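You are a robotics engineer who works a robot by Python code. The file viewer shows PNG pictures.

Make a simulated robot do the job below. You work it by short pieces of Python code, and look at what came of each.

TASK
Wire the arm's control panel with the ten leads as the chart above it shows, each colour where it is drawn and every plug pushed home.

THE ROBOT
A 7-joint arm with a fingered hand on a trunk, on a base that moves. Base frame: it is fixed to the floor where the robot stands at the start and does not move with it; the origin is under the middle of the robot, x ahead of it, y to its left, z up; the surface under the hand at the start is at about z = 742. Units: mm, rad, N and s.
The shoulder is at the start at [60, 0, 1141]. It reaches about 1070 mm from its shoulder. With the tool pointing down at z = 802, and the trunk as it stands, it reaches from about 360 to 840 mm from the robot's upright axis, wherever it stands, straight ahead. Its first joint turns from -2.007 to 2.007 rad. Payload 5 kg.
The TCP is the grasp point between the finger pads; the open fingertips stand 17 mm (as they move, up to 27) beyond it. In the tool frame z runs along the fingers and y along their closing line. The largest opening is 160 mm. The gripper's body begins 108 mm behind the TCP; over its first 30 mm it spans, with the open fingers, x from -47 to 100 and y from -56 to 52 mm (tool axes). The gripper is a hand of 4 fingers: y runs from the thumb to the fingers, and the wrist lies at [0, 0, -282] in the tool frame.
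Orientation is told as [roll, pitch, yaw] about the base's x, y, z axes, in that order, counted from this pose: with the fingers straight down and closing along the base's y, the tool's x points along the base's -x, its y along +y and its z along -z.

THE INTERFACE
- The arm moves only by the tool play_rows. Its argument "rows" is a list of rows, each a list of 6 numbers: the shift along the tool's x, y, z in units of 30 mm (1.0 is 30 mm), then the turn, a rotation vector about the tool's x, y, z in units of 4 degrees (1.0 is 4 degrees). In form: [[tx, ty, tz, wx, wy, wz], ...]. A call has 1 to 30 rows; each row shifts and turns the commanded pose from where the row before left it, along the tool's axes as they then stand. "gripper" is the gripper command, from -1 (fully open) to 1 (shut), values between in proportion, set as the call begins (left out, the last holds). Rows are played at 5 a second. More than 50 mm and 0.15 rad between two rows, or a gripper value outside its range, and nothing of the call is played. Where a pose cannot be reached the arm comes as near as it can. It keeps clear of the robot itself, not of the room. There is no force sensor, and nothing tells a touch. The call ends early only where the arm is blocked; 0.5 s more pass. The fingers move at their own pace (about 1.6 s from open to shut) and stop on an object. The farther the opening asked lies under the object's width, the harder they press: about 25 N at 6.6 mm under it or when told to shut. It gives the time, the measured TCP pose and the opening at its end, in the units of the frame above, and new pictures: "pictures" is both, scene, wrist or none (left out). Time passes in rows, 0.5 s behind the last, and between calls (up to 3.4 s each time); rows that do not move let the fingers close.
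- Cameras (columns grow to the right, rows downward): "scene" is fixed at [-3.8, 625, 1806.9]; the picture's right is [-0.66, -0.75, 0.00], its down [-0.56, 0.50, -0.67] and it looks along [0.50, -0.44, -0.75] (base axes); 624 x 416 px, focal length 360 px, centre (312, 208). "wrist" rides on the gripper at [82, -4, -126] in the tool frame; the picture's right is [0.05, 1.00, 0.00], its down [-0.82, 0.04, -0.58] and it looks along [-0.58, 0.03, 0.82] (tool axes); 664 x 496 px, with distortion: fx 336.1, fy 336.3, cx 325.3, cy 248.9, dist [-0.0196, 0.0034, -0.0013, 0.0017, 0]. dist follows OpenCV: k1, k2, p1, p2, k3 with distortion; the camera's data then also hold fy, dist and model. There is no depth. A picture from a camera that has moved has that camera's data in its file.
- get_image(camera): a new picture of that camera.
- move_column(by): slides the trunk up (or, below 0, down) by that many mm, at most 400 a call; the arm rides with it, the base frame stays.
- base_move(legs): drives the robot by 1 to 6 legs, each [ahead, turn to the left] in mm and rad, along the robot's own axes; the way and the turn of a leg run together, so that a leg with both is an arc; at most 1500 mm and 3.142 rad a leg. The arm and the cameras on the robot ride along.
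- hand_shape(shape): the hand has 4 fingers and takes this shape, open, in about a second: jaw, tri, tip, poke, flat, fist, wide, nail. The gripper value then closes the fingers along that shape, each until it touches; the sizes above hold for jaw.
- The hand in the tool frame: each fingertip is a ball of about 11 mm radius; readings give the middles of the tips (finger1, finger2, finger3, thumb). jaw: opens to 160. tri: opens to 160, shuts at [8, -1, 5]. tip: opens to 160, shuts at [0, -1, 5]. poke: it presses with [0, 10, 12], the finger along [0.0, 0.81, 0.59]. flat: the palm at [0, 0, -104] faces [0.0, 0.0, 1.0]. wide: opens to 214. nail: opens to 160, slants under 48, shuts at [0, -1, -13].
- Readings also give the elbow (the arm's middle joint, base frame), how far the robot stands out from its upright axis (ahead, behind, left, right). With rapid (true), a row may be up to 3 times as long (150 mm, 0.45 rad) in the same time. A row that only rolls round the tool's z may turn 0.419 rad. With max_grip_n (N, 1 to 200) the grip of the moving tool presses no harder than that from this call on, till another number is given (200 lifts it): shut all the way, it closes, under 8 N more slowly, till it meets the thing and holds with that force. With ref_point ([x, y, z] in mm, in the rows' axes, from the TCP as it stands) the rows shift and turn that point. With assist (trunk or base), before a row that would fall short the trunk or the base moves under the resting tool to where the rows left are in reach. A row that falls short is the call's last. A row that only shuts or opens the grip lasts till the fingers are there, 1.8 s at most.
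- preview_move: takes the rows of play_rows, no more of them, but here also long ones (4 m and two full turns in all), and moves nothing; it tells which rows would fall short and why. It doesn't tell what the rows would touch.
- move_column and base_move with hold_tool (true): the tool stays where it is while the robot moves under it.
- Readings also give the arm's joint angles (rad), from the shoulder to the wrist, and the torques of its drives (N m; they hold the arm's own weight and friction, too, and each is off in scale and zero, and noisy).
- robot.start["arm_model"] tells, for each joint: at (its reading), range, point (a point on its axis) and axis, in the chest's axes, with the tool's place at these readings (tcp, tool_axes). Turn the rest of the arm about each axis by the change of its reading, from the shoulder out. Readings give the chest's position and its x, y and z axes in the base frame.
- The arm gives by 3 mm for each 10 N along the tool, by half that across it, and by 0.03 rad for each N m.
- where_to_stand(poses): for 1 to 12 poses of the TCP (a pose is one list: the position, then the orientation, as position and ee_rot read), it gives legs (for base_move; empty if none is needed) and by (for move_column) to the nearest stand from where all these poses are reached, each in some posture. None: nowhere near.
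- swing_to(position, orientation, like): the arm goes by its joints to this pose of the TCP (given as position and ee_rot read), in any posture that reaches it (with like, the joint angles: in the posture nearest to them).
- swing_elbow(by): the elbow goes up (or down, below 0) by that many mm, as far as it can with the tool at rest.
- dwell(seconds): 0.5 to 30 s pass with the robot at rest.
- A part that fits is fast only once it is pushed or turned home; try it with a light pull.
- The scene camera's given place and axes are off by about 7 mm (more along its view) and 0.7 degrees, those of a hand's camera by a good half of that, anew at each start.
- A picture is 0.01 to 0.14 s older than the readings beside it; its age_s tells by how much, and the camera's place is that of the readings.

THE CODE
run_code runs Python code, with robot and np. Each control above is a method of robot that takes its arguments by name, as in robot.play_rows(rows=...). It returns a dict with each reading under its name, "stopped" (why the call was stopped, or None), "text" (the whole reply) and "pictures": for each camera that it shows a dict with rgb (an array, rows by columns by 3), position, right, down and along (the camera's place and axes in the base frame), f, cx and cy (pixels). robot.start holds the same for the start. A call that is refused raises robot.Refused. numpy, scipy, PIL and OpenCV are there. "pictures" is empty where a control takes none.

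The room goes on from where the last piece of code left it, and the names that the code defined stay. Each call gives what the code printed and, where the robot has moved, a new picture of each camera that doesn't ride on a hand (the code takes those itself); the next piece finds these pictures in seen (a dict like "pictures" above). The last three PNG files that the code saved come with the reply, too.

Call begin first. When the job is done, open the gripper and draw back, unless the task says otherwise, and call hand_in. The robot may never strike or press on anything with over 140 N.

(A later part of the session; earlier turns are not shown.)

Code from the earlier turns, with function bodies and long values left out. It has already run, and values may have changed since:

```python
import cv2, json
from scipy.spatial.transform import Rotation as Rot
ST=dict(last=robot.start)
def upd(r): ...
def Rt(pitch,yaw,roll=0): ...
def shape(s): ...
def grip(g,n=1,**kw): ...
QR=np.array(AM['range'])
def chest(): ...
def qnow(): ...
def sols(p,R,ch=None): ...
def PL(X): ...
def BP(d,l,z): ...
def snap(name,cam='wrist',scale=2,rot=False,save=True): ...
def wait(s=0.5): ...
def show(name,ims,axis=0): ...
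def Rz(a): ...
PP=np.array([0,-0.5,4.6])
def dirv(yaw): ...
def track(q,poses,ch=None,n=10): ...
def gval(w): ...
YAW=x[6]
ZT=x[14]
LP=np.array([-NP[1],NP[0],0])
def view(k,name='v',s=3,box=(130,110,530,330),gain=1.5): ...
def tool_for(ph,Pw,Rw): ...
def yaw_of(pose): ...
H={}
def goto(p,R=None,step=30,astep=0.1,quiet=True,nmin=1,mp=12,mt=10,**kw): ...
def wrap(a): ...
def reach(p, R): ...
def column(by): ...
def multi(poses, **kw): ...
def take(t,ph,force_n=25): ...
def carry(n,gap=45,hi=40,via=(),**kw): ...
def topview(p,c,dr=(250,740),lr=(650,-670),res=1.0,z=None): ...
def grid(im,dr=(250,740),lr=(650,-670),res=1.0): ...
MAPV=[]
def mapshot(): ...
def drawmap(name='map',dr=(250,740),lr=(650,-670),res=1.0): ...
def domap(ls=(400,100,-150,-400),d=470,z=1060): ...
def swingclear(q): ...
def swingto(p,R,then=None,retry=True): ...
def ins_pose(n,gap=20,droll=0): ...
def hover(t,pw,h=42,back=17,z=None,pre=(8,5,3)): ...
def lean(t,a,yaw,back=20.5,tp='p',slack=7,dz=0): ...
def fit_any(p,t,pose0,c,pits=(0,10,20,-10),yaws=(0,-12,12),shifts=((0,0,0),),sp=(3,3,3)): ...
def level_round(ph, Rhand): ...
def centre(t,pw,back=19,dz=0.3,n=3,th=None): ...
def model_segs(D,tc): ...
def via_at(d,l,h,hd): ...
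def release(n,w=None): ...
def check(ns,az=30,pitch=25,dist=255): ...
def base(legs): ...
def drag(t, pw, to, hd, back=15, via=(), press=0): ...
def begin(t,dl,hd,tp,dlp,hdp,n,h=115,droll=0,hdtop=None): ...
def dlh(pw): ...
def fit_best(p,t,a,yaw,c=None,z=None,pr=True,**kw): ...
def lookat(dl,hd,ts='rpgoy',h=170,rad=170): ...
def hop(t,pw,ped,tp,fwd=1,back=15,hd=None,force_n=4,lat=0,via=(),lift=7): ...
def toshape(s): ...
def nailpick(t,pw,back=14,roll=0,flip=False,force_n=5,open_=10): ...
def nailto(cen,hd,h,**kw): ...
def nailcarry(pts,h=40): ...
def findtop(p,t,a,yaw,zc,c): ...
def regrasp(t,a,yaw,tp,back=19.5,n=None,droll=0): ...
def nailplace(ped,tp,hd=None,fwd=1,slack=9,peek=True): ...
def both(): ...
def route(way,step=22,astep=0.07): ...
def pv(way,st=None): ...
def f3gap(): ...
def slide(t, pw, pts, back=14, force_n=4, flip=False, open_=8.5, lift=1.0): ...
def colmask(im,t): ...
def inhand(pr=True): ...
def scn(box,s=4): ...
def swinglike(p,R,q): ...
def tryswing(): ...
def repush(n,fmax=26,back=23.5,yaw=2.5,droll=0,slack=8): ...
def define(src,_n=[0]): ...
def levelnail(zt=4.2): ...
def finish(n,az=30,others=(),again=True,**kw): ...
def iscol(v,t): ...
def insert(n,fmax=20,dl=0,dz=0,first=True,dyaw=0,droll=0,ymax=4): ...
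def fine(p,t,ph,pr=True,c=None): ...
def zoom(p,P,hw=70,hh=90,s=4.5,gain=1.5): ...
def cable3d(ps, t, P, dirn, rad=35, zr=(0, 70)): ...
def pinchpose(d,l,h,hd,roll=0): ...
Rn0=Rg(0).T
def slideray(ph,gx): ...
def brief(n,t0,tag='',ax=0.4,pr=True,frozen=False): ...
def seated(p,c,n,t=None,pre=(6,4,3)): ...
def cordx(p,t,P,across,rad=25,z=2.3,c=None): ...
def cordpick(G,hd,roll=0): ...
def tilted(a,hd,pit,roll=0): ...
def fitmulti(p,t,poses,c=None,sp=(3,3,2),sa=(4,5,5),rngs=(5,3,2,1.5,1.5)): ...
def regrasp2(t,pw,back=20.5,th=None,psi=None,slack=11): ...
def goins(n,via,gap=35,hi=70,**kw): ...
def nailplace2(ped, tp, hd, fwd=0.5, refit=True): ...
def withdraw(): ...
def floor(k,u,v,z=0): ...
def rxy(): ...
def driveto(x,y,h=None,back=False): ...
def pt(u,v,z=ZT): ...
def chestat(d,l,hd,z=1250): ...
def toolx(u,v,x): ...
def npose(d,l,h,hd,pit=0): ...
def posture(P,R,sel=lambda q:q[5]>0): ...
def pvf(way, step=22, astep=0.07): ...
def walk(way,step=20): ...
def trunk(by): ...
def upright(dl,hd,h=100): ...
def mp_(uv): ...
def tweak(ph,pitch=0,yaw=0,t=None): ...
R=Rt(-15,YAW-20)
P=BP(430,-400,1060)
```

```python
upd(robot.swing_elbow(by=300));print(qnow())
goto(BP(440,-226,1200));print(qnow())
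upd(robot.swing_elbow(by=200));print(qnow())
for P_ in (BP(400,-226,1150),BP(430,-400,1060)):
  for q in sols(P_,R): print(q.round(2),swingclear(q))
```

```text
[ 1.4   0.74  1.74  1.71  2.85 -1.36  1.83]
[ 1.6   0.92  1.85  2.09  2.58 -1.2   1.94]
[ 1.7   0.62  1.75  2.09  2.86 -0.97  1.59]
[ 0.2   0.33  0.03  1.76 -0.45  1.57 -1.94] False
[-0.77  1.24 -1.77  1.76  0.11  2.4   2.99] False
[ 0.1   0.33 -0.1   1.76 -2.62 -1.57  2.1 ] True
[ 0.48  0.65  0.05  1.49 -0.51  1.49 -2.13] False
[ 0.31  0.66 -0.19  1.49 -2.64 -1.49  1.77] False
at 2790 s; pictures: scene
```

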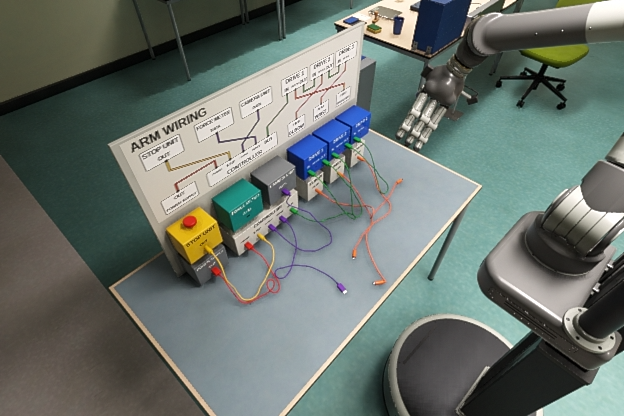

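```python
cands=[]
for d,z,hd in[(380,1100,150),(340,1100,150),(340,1150,150),(320,1050,150)]:
    P_=BP(d,-120,z);R_=Rt(0,YAW+hd)
    for q in sols(P_,R_):
        ok=swingclear(q);print(d,z,q.round(2),ok)
        if ok and q[5]>0 and abs(q[2])<0.4: cands.append((P_,R_,q))
if cands: swinglike(*cands[0])
```

```text
380 1100 [-0.1   0.14 -0.03  2.13 -0.27  1.01  1.82] True
340 1100 [-0.08  0.05 -0.01  2.24 -0.26  0.99  1.83] True
340 1150 [-0.07 -0.02  0.    2.18 -0.32  1.16  1.78] True
340 1150 [-0.07 -0.02  0.    2.18 -2.83 -1.16 -0.73] True
320 1050 [-0.1   0.1  -0.02  2.35 -0.21  0.8   1.89] True
swung [-0.04  0.14  0.04  2.13 -0.28  1.02  1.84]
at 2799 s; pictures: scene
```

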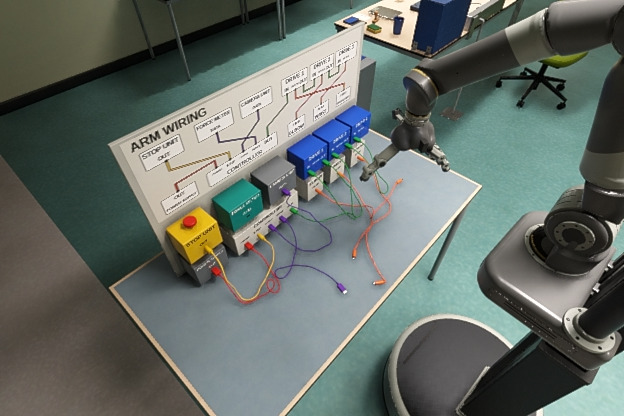

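```python
phn=(PP+Rn0@[20.5,0.5,-0.4],Rn0)
def via_r(d,l,h,hd,roll=0,ph=None):
    return tool_for(H['ph'] if ph is None else ph,BP(d,l,ZT+h),Rz(YAW+hd)@Rot.from_euler('x',roll,degrees=True).as_matrix())
for n,l in(('d1m',-130),('d2m',-265),('d3m',-400)):
  for dr in(90,75):
    way=[via_r(390,40,20,130,0,phn),via_r(410,0,110,110,0,phn),via_r(450,(0+l)/2,150,70,20,phn),via_r(500,l,180,25,dr*0.7,phn),via_r(600,l,175,0,dr,phn),via_r(723,l,171,0,dr,phn)]
    q0=[q for q in sols(*way[0]) if q[5]>0][0]
    tr=track(q0,way[1:]);print(n,dr,None if not tr else (round(tr[0],2),round(tr[1],2)));
    if tr: print(np.round(tr[2],2)[[0,3,4,5]])
```

```text
    pan=np.minimum.reduce([boxd(Q,[D0,-466,700],[830,436,984]),boxd(Q,[808,-492,700],[830,462,1306]),boxd(Q,[826,370,700],[848,414,1306]),boxd(Q,[745,345,980],[800,400,1012])])-r
    return pan.min(),tab.min(),int(pan.argmin()),int(tab.argmin())

d1m 90 (np.float64(0.11), np.float64(1.43))
[[-0.14  1.33 -0.08  1.32  0.18  1.5   1.54]
 [ 0.31  1.17 -0.24  1.76  0.85  1.97  2.35]
 [ 0.32  1.37 -0.07  1.69  1.26  2.14  2.5 ]
 [ 0.19  1.48 -0.15  1.28  1.54  1.98  2.89]]
d1m 75 (np.float64(0.18), np.float64(1.43))
[[-0.14  1.33 -0.08  1.32  0.18  1.5   1.54]
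 [ 0.26  1.09 -0.27  1.85  0.95  1.82  2.29]
 [ 0.26  1.25 -0.14  1.79  1.38  1.95  2.47]
 [ 0.16  1.36 -0.19  1.4   1.57  1.78  2.82]]
d2m 90 None
d2m 75 (np.float64(0.05), np.float64(1.43))
[[-0.14  1.33 -0.08  1.32  0.18  1.5   1.54]
 [ 0.44  1.19 -0.35  1.55  0.7   2.04  2.31]
 [ 0.39  1.33 -0.29  1.55  1.18  2.11  2.57]
 [ 0.29  1.49 -0.36  1.12  1.45  1.94  2.95]]
d3m 90 None
d3m 75 None
at 2799 s; pictures: none, as the robot has not moved
```

```python
c0,C0=chest();print(PL(c0),np.round(C0,2))
for n,l in(('d1m',-130),('d2m',-265),('d3m',-400)):
  dr=90
  way=[via_r(390,40,20,128,0,phn),via_r(410,0,110,110,0,phn),via_r(450,(0+l)/2,150,70,20,phn),via_r(500,l,180,25,dr*0.7,phn),via_r(600,l,175,0,dr,phn),via_r(723,l,171,0,dr,phn)]
  for dl in(0,-130,-260):
   for dz in(0,-120):
    ch=(c0+dl*LP+[0,0,dz],C0)
    for q0 in sols(*way[0],ch):
        tr=track(q0,way[1:],ch)
        if tr: print(n,dl,dz,'m %.2f'%tr[0],q0.round(2),tr[2][-1].round(2))
```

```text
[-100.19 -117.51 1227.6 ] [[ 1.   -0.03  0.  ]
 [ 0.03  1.    0.  ]
 [-0.   -0.    1.  ]]
d1m 0 0 m 0.11 [-0.13  1.32 -0.08  1.35  0.21  1.47  1.56] [ 0.19  1.48 -0.15  1.28  1.53  1.97  2.89]
d1m 0 0 m 0.81 [-0.2   1.33 -0.17  1.35 -1.96 -1.53 -0.76] [ 0.53  1.52  0.35  1.28 -0.96 -1.54  0.72]
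d1m 0 -120 m 0.07 [-0.14  1.05 -0.08  1.52  0.14  1.57  1.57] [ 0.05  1.22 -0.32  1.53  1.57  2.09  2.94]
d1m 0 -120 m 0.65 [-0.18  1.06 -0.14  1.52 -2.02 -1.6  -0.66] [ 0.49  1.21  0.27  1.53 -0.82 -1.59  0.78]
d1m -130 0 m 0.21 [-0.34  1.34 -0.07  1.28  0.36  1.44  1.69] [0.08 1.44 0.03 1.41 1.68 1.81 2.79]
d1m -130 0 m 0.63 [-0.41  1.35 -0.18  1.28 -1.82 -1.5  -0.64] [ 0.37  1.5   0.4   1.41 -0.79 -1.48  0.5 ]
d1m -130 -120 m 0.13 [-0.35  1.08 -0.08  1.46  0.3   1.53  1.72] [-0.05  1.15 -0.14  1.65  1.75  1.89  2.87]
d1m -130 -120 m 0.47 [-0.39  1.08 -0.15  1.46 -1.88 -1.56 -0.55] [ 0.31  1.18  0.31  1.65 -0.62 -1.54  0.59]
d1m -260 0 m 0.29 [-0.52  1.42 -0.06  1.08  0.45  1.46  1.87] [-0.03  1.45  0.19  1.42  1.85  1.64  2.71]
d1m -260 0 m 0.55 [-0.59  1.43 -0.18  1.08 -1.71 -1.52 -0.44] [ 0.17  1.52  0.45  1.42 -0.6  -1.43  0.34]
d1m -260 -120 m 0.18 [-0.53  1.16 -0.07  1.28  0.4   1.52  1.89] [-0.17  1.14  0.01  1.65  1.97  1.7   2.82]
d1m -260 -120 m 0.40 [-0.58  1.16 -0.16  1.28 -1.76 -1.57 -0.37] [ 0.09  1.19  0.34  1.65 -0.4  -1.49  0.45]
d2m 0 0 m 0.93 [-0.2   1.33 -0.17  1.35 -1.96 -1.53 -0.76] [ 0.64  1.6   0.28  0.99 -1.06 -1.67  1.03]
d2m 0 -120 m 0.86 [-0.18  1.06 -0.14  1.52 -2.02 -1.6  -0.66] [ 0.63  1.29  0.21  1.27 -0.94 -1.7   1.06]
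d2m -130 0 m 0.11 [-0.34  1.34 -0.07  1.28  0.36  1.44  1.69] [ 0.19  1.49 -0.16  1.28  1.53  1.98  2.89]
d2m -130 0 m 0.78 [-0.41  1.35 -0.18  1.28 -1.82 -1.5  -0.64] [ 0.51  1.51  0.31  1.28 -0.92 -1.58  0.75]
d2m -130 -120 m 0.06 [-0.35  1.08 -0.08  1.46  0.3   1.53  1.72] [ 0.05  1.23 -0.33  1.52  1.57  2.1   2.94]
d2m -130 -120 m 0.66 [-0.39  1.08 -0.15  1.46 -1.88 -1.56 -0.55] [ 0.47  1.21  0.23  1.52 -0.78 -1.63  0.82]
d2m -260 0 m 0.21 [-0.52  1.42 -0.06  1.08  0.45  1.46  1.87] [0.1  1.44 0.04 1.41 1.66 1.8  2.79]
d2m -260 0 m 0.63 [-0.59  1.43 -0.18  1.08 -1.71 -1.52 -0.44] [ 0.35  1.49  0.36  1.41 -0.75 -1.52  0.53]
d2m -260 -120 m 0.13 [-0.53  1.16 -0.07  1.28  0.4   1.52  1.89] [-0.04  1.15 -0.14  1.64  1.74  1.89  2.87]
d2m -260 -120 m 0.48 [-0.58  1.16 -0.16  1.28 -1.76 -1.57 -0.37] [ 0.28  1.17  0.26  1.64 -0.58 -1.58  0.63]
d3m 0 -120 m 0.63 [-0.18  1.06 -0.14  1.52 -2.02 -1.6  -0.66] [ 0.74  1.5   0.21  0.79 -1.04 -1.81  1.42]
d3m -130 0 m 0.85 [-0.41  1.35 -0.18  1.28 -1.82 -1.5  -0.64] [ 0.63  1.6   0.25  0.97 -1.02 -1.7   1.06]
d3m -130 -120 m 0.76 [-0.39  1.08 -0.15  1.46 -1.88 -1.56 -0.55] [ 0.61  1.3   0.17  1.26 -0.9  -1.73  1.08]
d3m -260 0 m 0.10 [-0.52  1.42 -0.06  1.08  0.45  1.46  1.87] [ 0.21  1.49 -0.14  1.27  1.52  1.97  2.9 ]
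d3m -260 0 m 0.74 [-0.59  1.43 -0.18  1.08 -1.71 -1.52 -0.44] [ 0.49  1.51  0.27  1.27 -0.88 -1.62  0.78]
d3m -260 -120 m 0.06 [-0.53  1.16 -0.07  1.28  0.4   1.52  1.89] [ 0.07  1.23 -0.32  1.51  1.56  2.09  2.94]
d3m -260 -120 m 0.65 [-0.58  1.16 -0.16  1.28 -1.76 -1.57 -0.37] [ 0.44  1.2   0.18  1.52 -0.74 -1.67  0.85]
at 2799 s; pictures: none, as the robot has not moved
```

```python
shape('tip');o=lookat((385,55),150,'po',h=210,rad=140)
for t in o:
    for x in o[t]: print(t,PL(x[0]).round(1),wrap(yaw_of(x)-YAW))
show('s2',[scn((260,150,450,310),5)],1)
```

```text
plug p [368.7 125.    6.4] hd 169.8 n 27 20
plug o [426.8  -1.3   5.8] hd 123.1 n 22 16
plug o [310.8  34.8   5.9] hd 53.1 n 14 8
p [368.7 125.  747.4] 169.84608684626528
o [426.8  -1.3 746.8] 123.08372536378397
o [310.8  34.8 747. ] 53.08524852856442
at 2806 s; pictures: scene, s.png, s2.png
```

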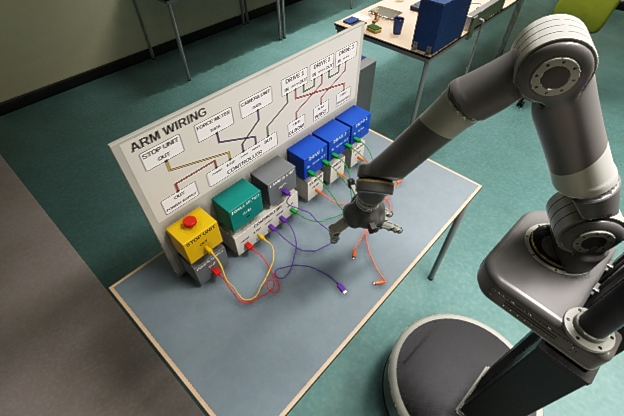

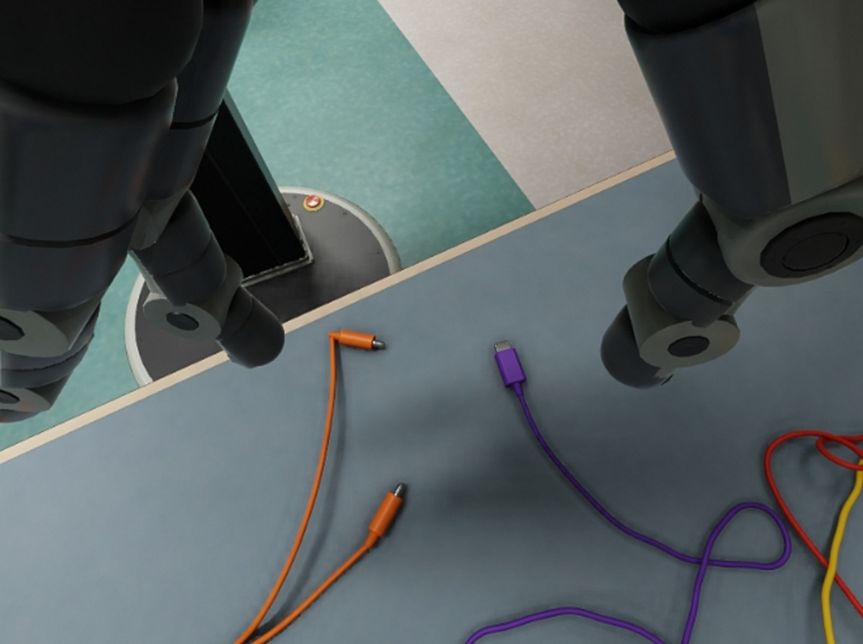

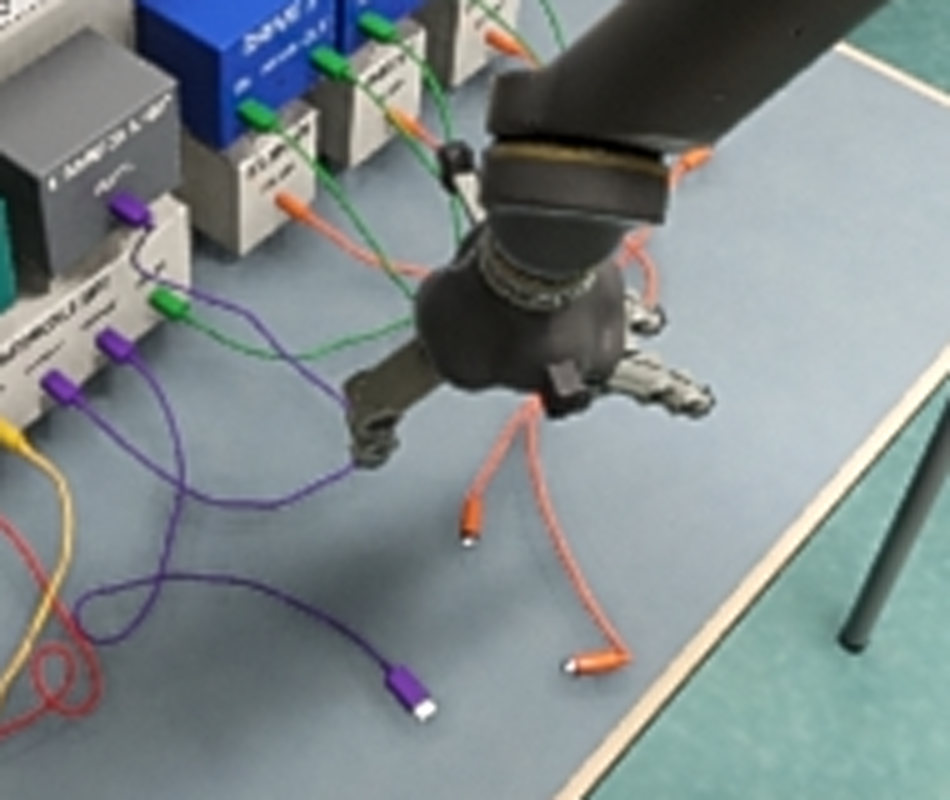

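```python
PED=o['p'][0];SH=o['o'][0]
upright((385,120),170,80)
PED=slide('p',PED,[((378,85),175),((387,38),166)]);print(PL(PED[0]),wrap(yaw_of(PED)-YAW),qnow())
show('s',[view('g',None,1,(30,40,630,420),1.2)],1)
```

```text
plug p [371.4 124.2   8.4] hd 168.6 n 57 49
slide opening 12.2
plug p [385.5  32.4   7.4] hd -170.8 n 50 31
[385.48  32.42 748.49] -170.79107294979656 [-0.29  0.89  0.13  1.99 -0.45  0.34  2.38]
at 2819 s; pictures: scene, v.png, s.png
```

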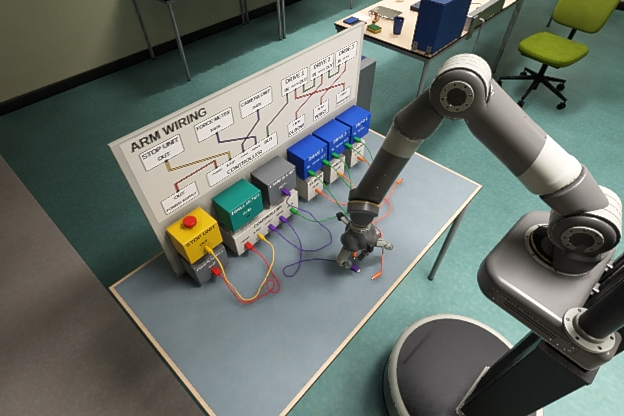

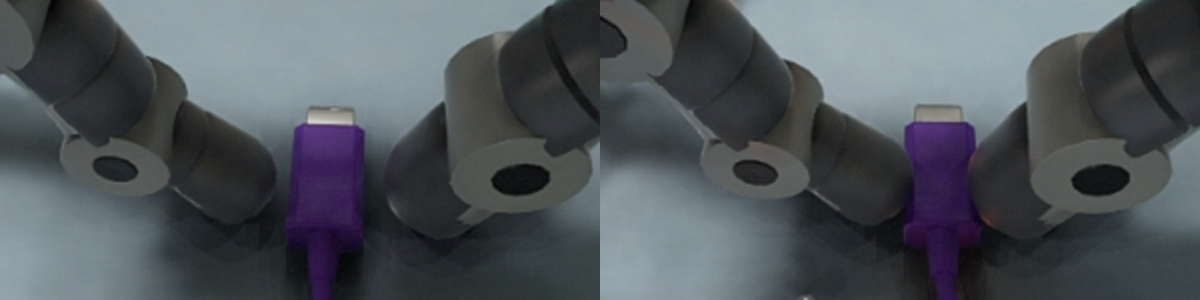

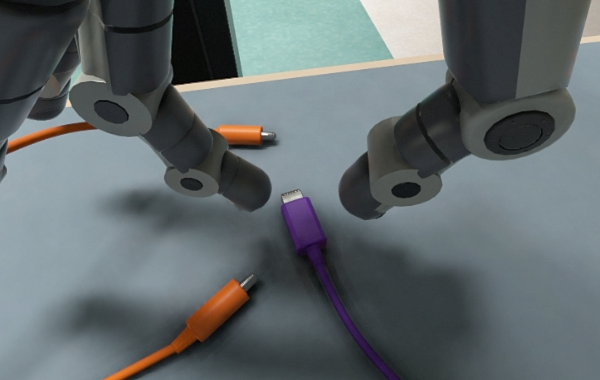

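```python
o=lookat((420,20),170,'po',h=200,rad=150)
for t in o:
    for x in o[t]: print(t,PL(x[0]).round(1),wrap(yaw_of(x)-YAW))
```

```text
plug p [383.5  32.5   6.3] hd -172.3 n 27 17
plug o [422.6 -20.6   5.9] hd 122.6 n 18 10
p [383.5  32.5 747.4] -172.32516312457923
o [422.6 -20.6 747. ] 122.63829990974273
at 2824 s; pictures: scene, s.png
```

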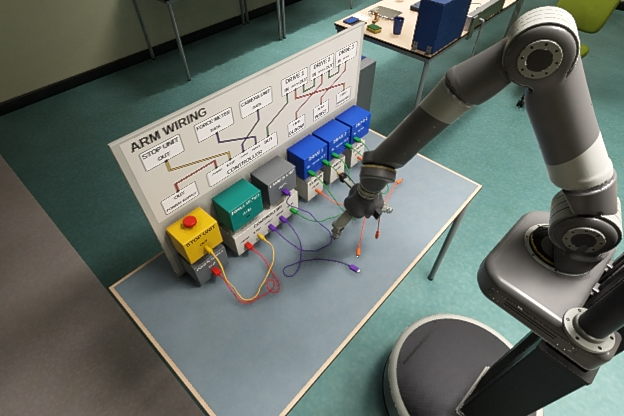

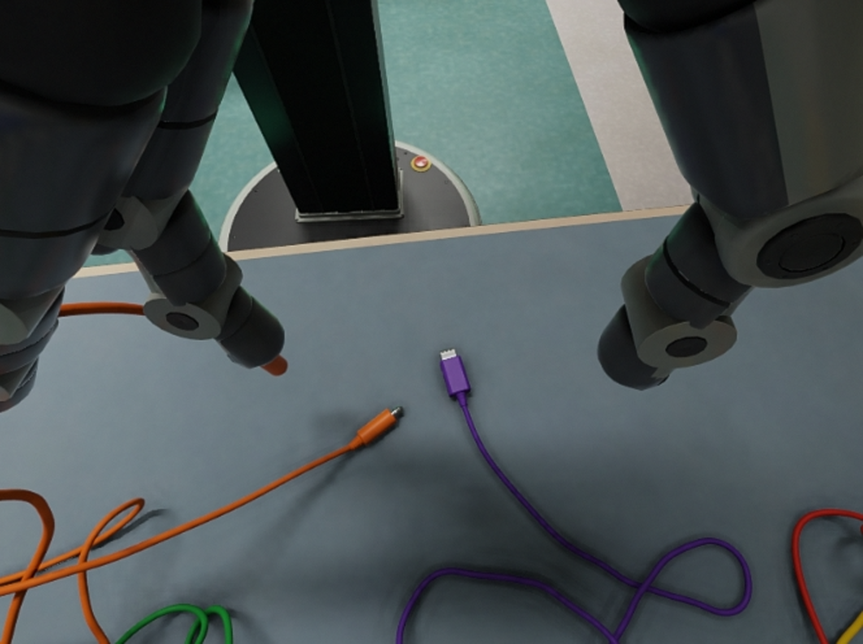

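```python
p=snap('g',save=False)
show('v',[scn((320,160,430,280),8),view('g',None,1,(0,0,664,496),1.5)],1);print(ST['last']['fingertips'],PL(ST['cmd'][0]))
```

```text
Traceback (most recent call last):
  File "code304", line 2, in <module>
    show('v',[scn((320,160,430,280),8),view('g',None,1,(0,0,664,496),1.5)],1);print(ST['last']['fingertips'],PL(ST['cmd'][0]))
    ~~~~^^^^^^^^^^^^^^^^^^^^^^^^^^^^^^^^^^^^^^^^^^^^^^^^^^^^^^^^^^^^^^^^^^^^^
  File "code27", line 5, in show
    def show(name,ims,axis=0): Image.fromarray(np.concatenate(ims,axis)).save(name+'.png')
                                               ~~~~~~~~~~~~~~^^^^^^^^^^
ValueError: all the input array dimensions except for the concatenation axis must match exactly, but along dimension 0, the array at index 0 has size 960 and the array at index 1 has size 496
at 2824 s; pictures: none, as the robot has not moved
```

```python
show('v',[scn((320,160,430,280),8)],1);view('g','s',2,(264,0,664,400),1.6);print(ST['last']['fingertips'],PL(ST['cmd'][0]))
```

```text
[[30.5, 124.2, -15.3], [-0.4, 65.2, 6.2], [-30.3, 125.1, -14.6], [0.5, -67.2, 4.3]] [437.87  17.97 941.05]
at 2824 s; pictures: v.png, s.png
```

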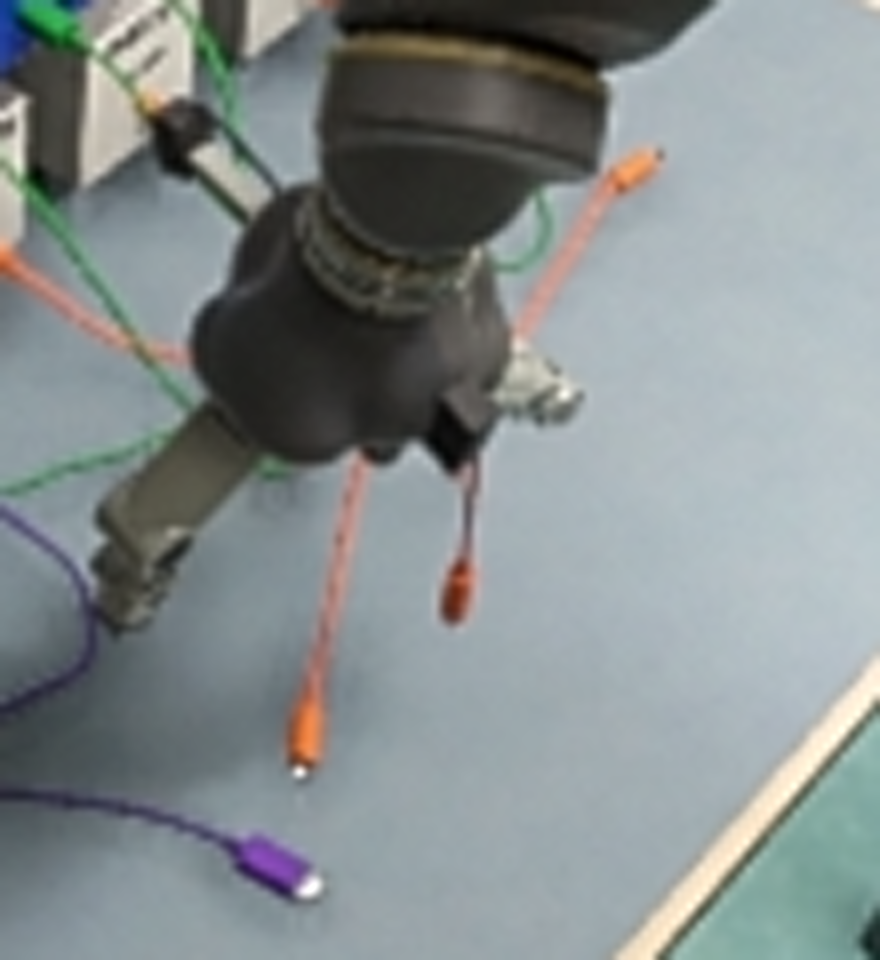

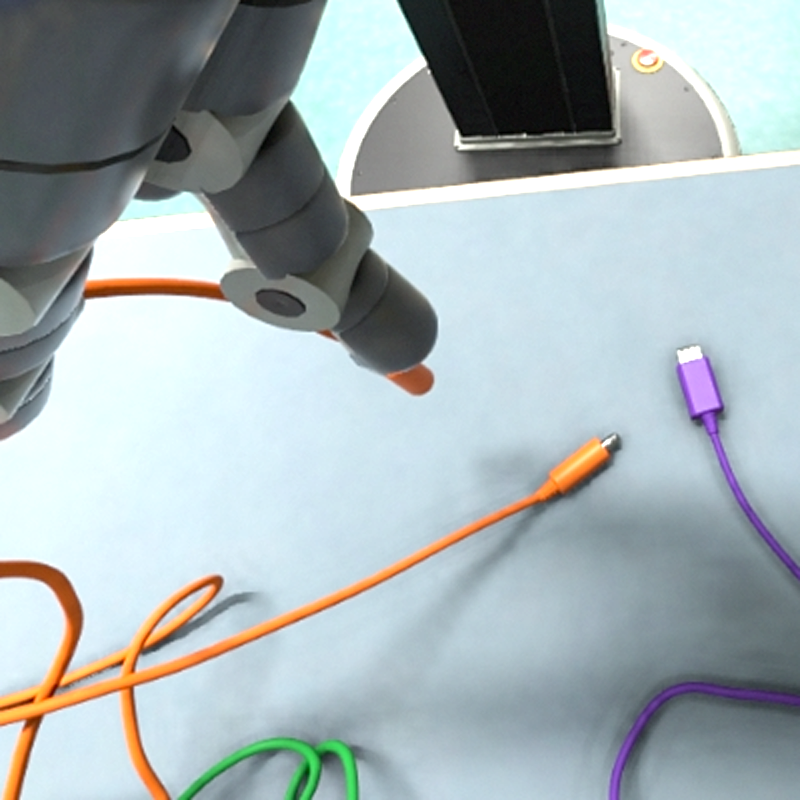

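```python
goto(BP(400,-10,ZT+130),Rt(0,YAW+170),step=14)
a1=scn((320,190,430,300),5);p=snap('g',save=False);a2=view('g',None,1,(0,0,664,496),1.4)
goto(BP(385,-20,ZT+55),step=12)
b1=scn((320,190,430,300),5);p=snap('g',save=False);b2=view('g',None,1,(0,0,664,496),1.4)
show('v',[a1,b1],1);show('s',[a2,b2],1)
```

```text
at 2829 s; pictures: scene, v.png, s.png
```

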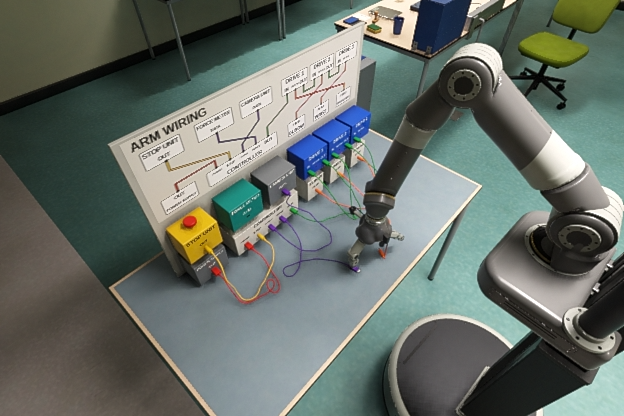

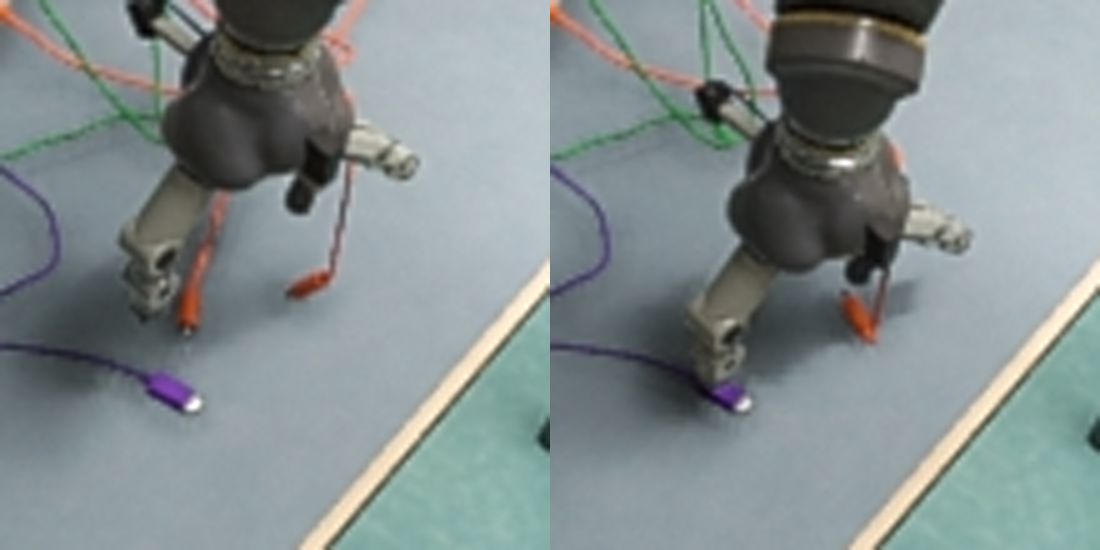

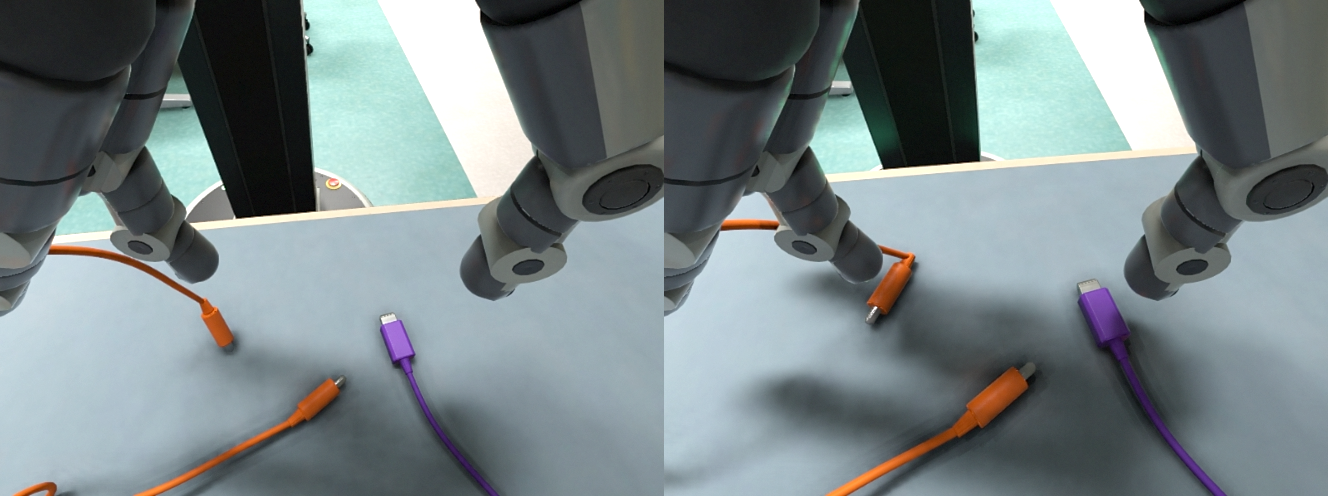

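```python
grip(gval(15),max_grip_n=200);p=snap('g',save=False);a2=view('g',None,1,(0,0,664,496),1.4);a1=scn((320,190,430,300),5)
show('s',[a2,cv2.resize(a1,(496,496))],1);print(ST['last']['fingertips'])
```

```text
[[29.9, 123.7, -14.4], [0.2, 17.1, 5.6], [-29.7, 124.2, -14.9], [0.2, -20.5, 4.1]]
at 2832 s; pictures: scene, s.png
```

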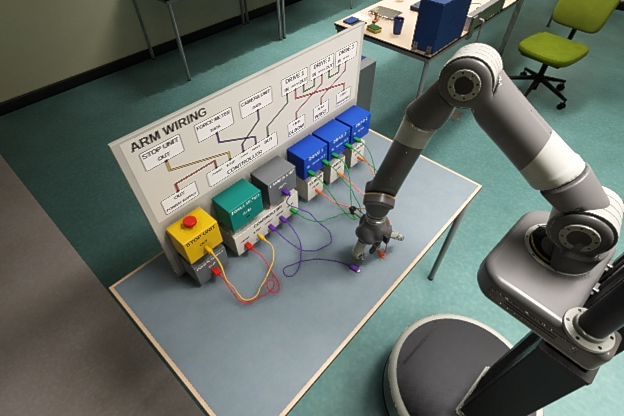

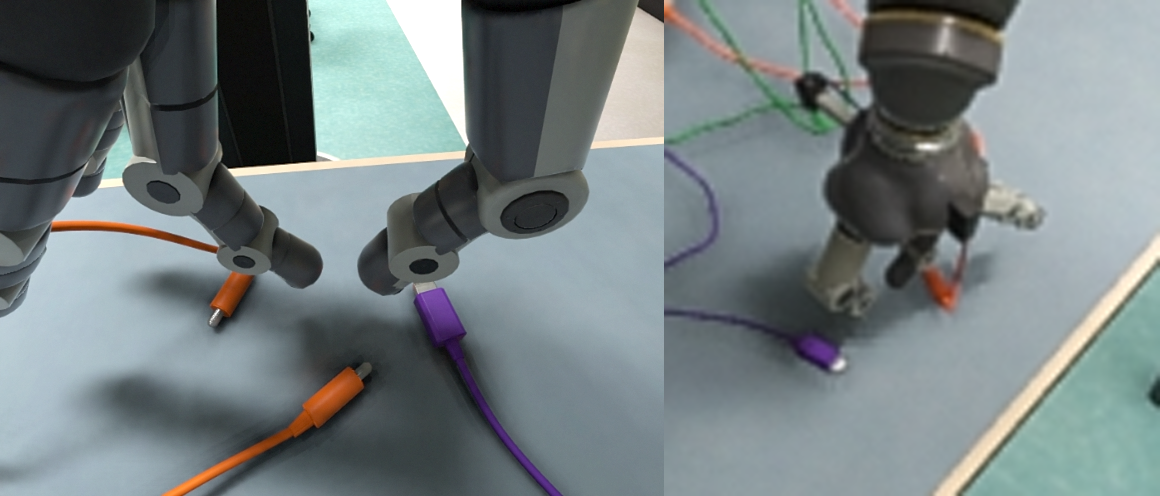

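```python
shape('jaw');grip(gval(40));p=snap('g',save=False);a2=view('g',None,1,(0,0,664,496),1.4);a1=scn((320,190,430,300),5)
show('s',[a2,cv2.resize(a1,(496,496))],1);print(ST['last']['fingertips'])
```

```text
[[29.5, 30.0, 5.6], [0.2, 30.3, 6.1], [-30.1, 29.3, 5.9], [0.9, -32.4, 4.7]]
at 2837 s; pictures: scene, s.png
```

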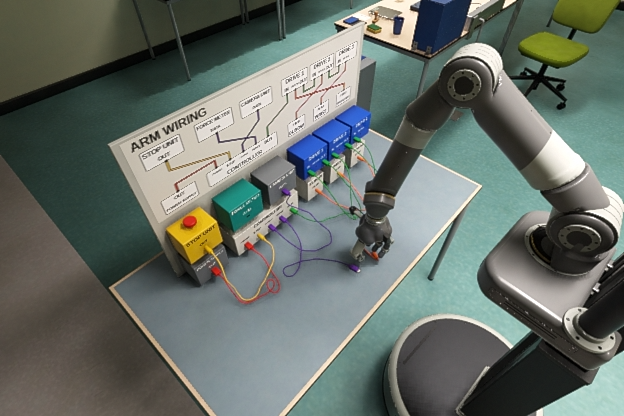

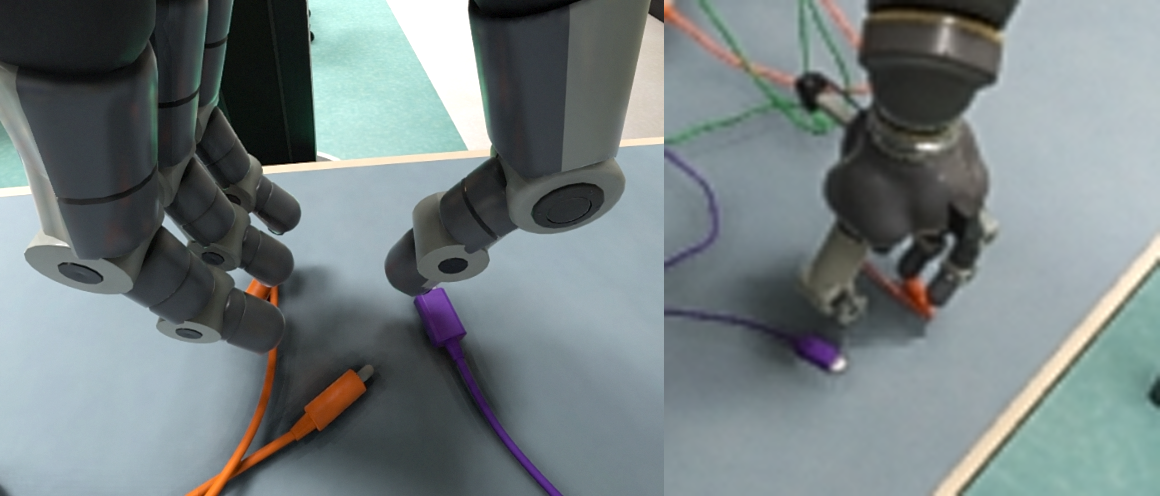

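```python
goto(ST['cmd'][0]+[0,0,70],step=14);shape('wide')
MAPV.clear()
for d,l,hd in[(400,-20,170),(430,-230,185)]:
    reach(BP(d,l,ZT+230),Rt(-10,YAW+hd));mapshot()
drawmap(dr=(260,700),lr=(200,-500),res=0.5)
```

```text
at 2844 s; pictures: scene, map.png
```

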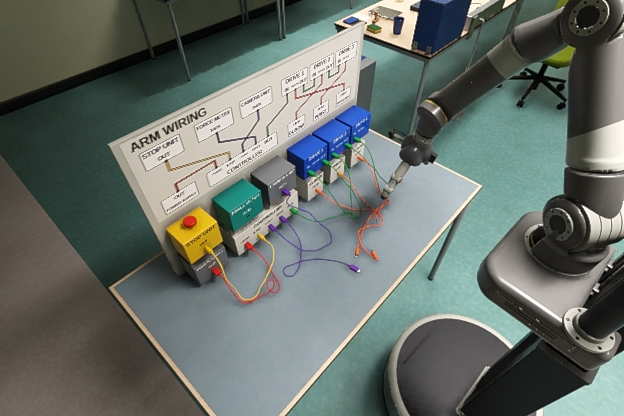

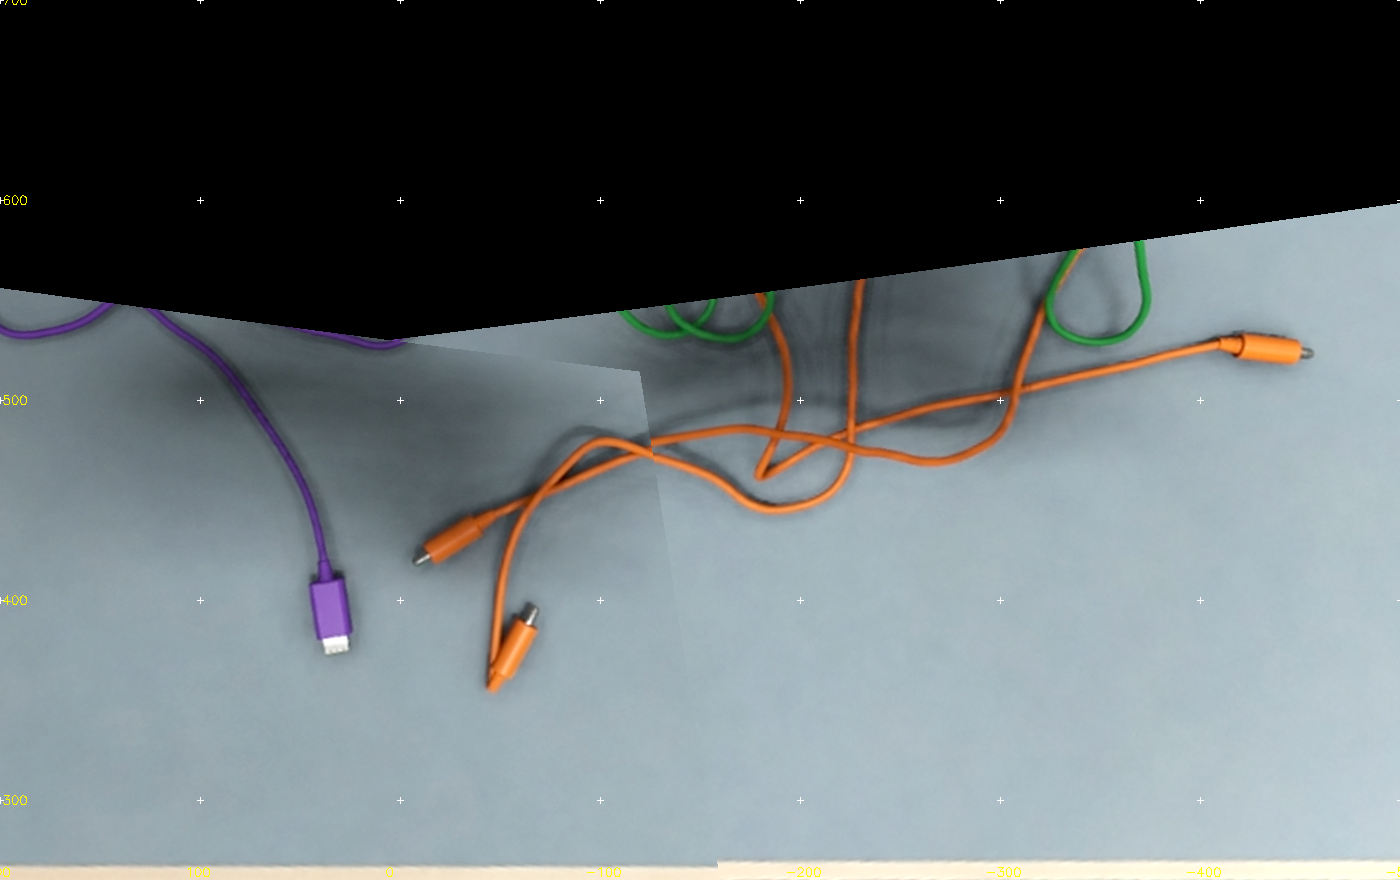

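```python
shape('tip')
for g in (gval(10),gval(4),1):
    grip(g,max_grip_n=25);wait(0.6);print(round(g,3),ST['last']['fingertips'],ST['last']['opening'])
grip(gval(26),max_grip_n=200)
```

```text
0.875 [[29.4, 124.6, -15.0], [-0.6, 14.8, 6.0], [-29.9, 124.0, -15.1], [-0.1, -18.3, 3.8]] 10.5
0.95 [[30.4, 122.2, -12.6], [0.1, 13.2, 5.3], [-29.8, 125.0, -15.3], [-0.3, -15.0, 4.8]] 4.1
1 [[30.2, 107.8, -1.7], [0.1, 7.6, 5.9], [-31.2, 107.6, -1.4], [-0.2, -9.6, 3.3]] 0.3
at 2853 s; pictures: scene
```

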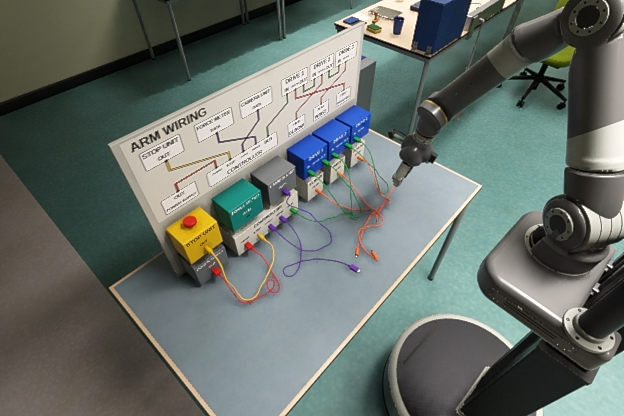

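```python
PED=o['p'][0]
goto(BP(420,-100,ZT+200),Rt(0,YAW+240));goto(BP(410,20,ZT+140),Rt(0,YAW+310));upright((400,35),8,80);print(qnow())
PED=slide('p',PED,[((410,45),-160),((440,55),-130),((452,52),-110),((441,24),-106)],flip=True);print(PL(PED[0]),wrap(yaw_of(PED)-YAW),qnow())
show('s',[view('g',None,1,(30,40,630,460),1.2)],1)
```

```text
swung [-0.34  0.47  0.09  2.07 -0.26  0.7  -1.48]
[-0.36  0.81  0.06  2.02 -0.23  0.36 -1.33]
plug p [383.8  31.5   6.3] hd -171.7 n 50 45
slide opening 13.2
plug p [438.2  24.8   4.9] hd -118.6 n 47 34
[438.25  24.76 745.97] -118.62706700752004 [-0.17  0.95  0.26  1.85 -0.68  0.48 -2.21]
at 2876 s; pictures: scene, v.png, s.png
```

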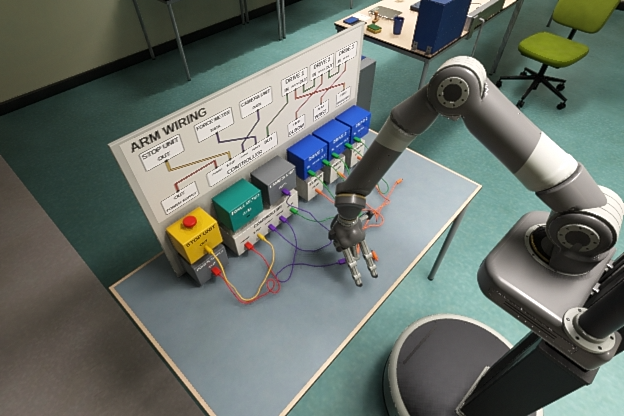

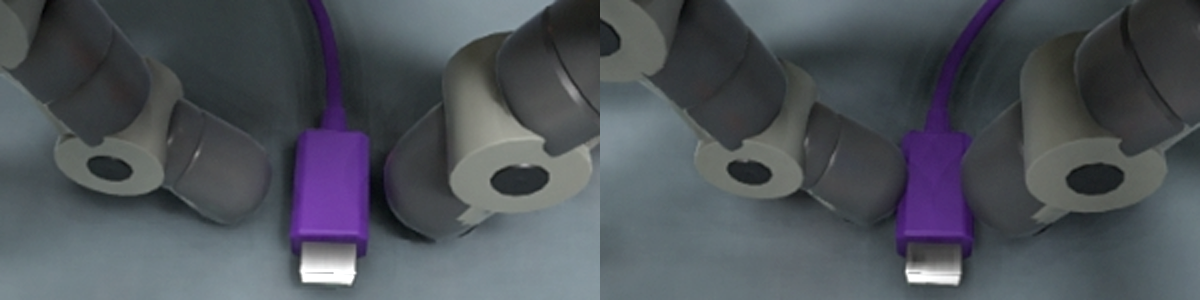

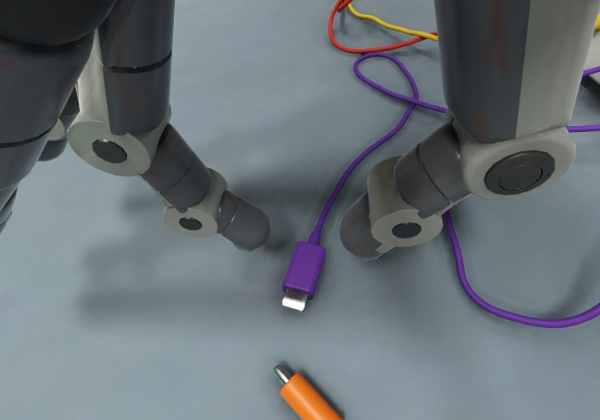

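```python
SH=o['o'][0]
goto(ST['cmd'][0]+[0,0,110]);goto(BP(420,0,ZT+170),Rt(0,YAW-30));goto(BP(420,-20,ZT+170),Rt(0,YAW-130));goto(BP(425,-25,ZT+150),Rt(0,YAW-237));print(qnow())
upright((428,-25),123,80)
nailpick('o',SH,force_n=7);H['ph']=level_round(H['ph'],Rt(0,0));inhand();show('v',ST['ims']+[cv2.resize(ST['ov'],(395,300))],1);print(qnow())
```

```text
[-0.99  0.91 -0.87  2.03  0.84  0.89  1.7 ]
swung [-0.41  0.5  -0.16  2.03 -0.05  0.72  2.48]
plug o [426.7 -16.6   9.6] hd 122.1 n 48 44
nail h [12.  11.2 13.6] F 7 opening 6.5
in hand rpy [  0.   -1.5 120.5] tips [[-14.2, 14.4, 2.8], [-12.1, -15.9, 4.8]] op 6.5
[-0.32  0.95 -0.07  1.92  0.11  0.32  2.53]
at 2904 s; pictures: scene, v.png
```

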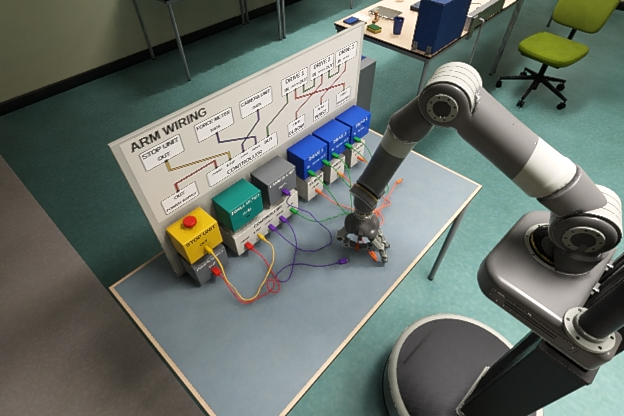

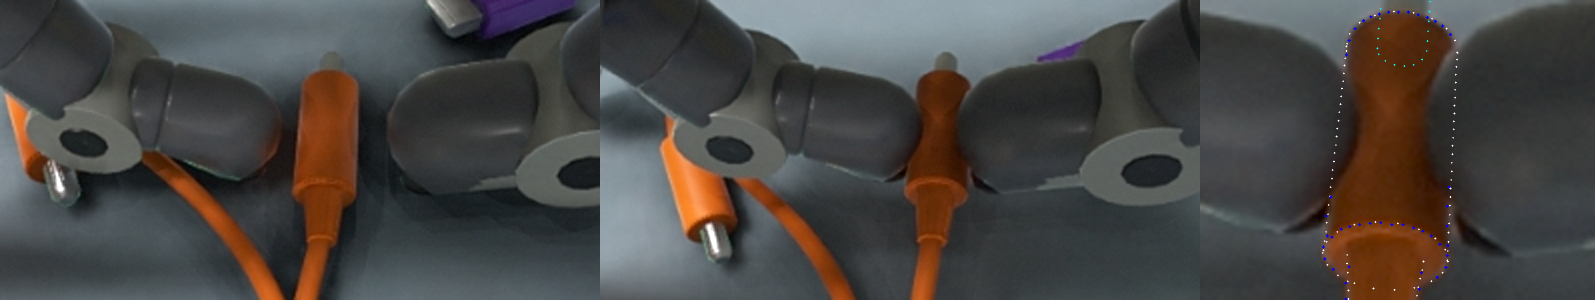

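```python
cen=PED[0]-PED[1][:,0]*13.6
w=[nailto(cen-40*dirv(YAW+105),105,38),nailto(cen,105,18)];print(pvf(w));tr=track(qnow(),w);print(tr[:2],np.round(tr[2],2))
a,yA=nailplace2(PED,'p',105)
print(qnow())
```

```text
every row is in reach
(np.float64(0.21161188184671964), np.float64(0.34387724836792843)) [[-0.32  0.95 -0.06  1.92  0.11  0.32  2.53]
 [-0.42  0.99 -0.12  1.84  0.22  0.39  2.73]
 [-0.49  1.03 -0.12  1.81  0.25  0.37  2.79]]
plug p [439.2  25.4   5.4] hd -120.2 n 23 22
[-0.54  1.03 -0.18  1.8   0.36  0.4   2.68]
at 2913 s; pictures: scene, pl.png
```

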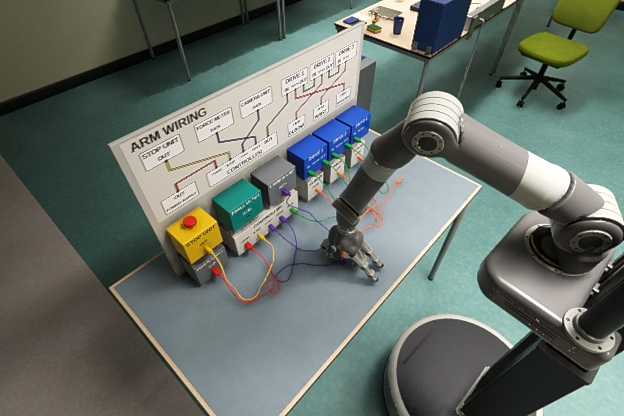

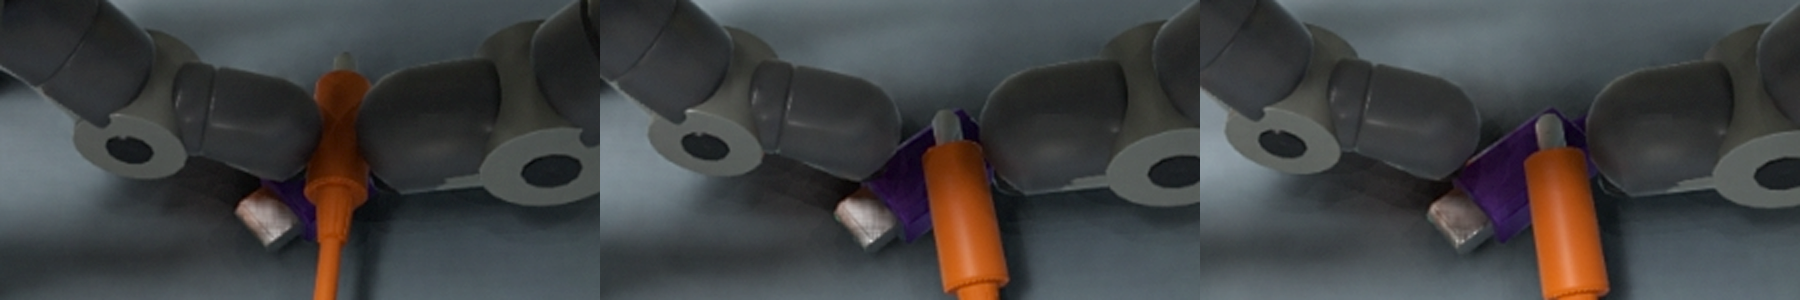

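```python
withdraw();goto(ST['cmd'][0]-25*dirv(yA)+[0,0,10]);p1=snap('g',save=False);show('v',[view('g',None,2,(130,110,530,400),1.3)],1)
```

```text
at 2916 s; pictures: scene, v.png
```

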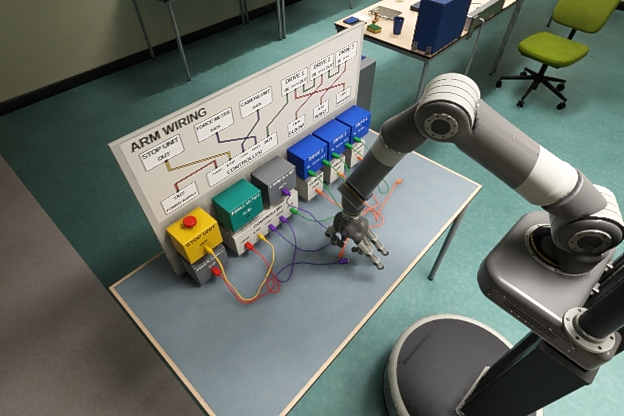

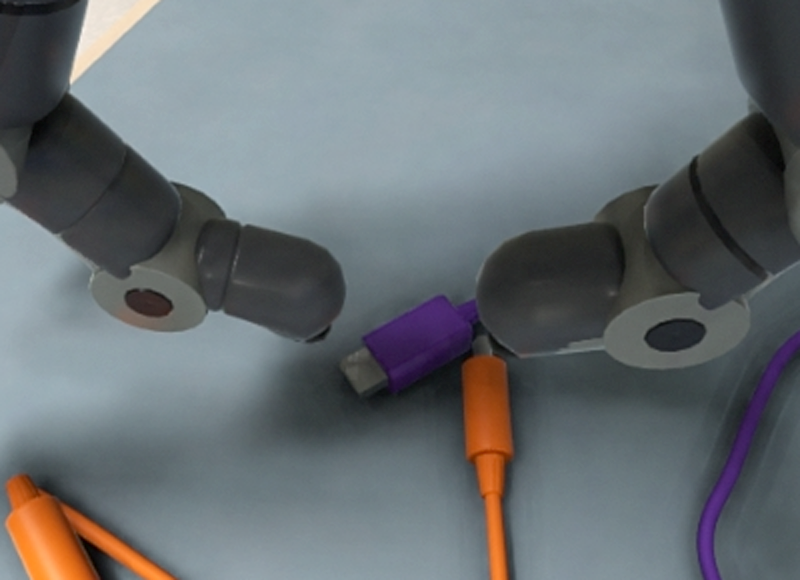

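```python
goto(ST['cmd'][0]+[0,0,70],step=20);shape('wide')
MAPV.clear()
for d,l,hd in[(430,-60,130),(470,-230,150)]:
    reach(BP(d,l,ZT+230),Rt(-10,YAW+hd));mapshot()
drawmap(dr=(260,700),lr=(200,-500),res=0.5);print(qnow())
```

```text
[-0.09  0.51 -0.23  2.04 -0.02  0.51  1.7 ]
at 2922 s; pictures: scene, map.png
```

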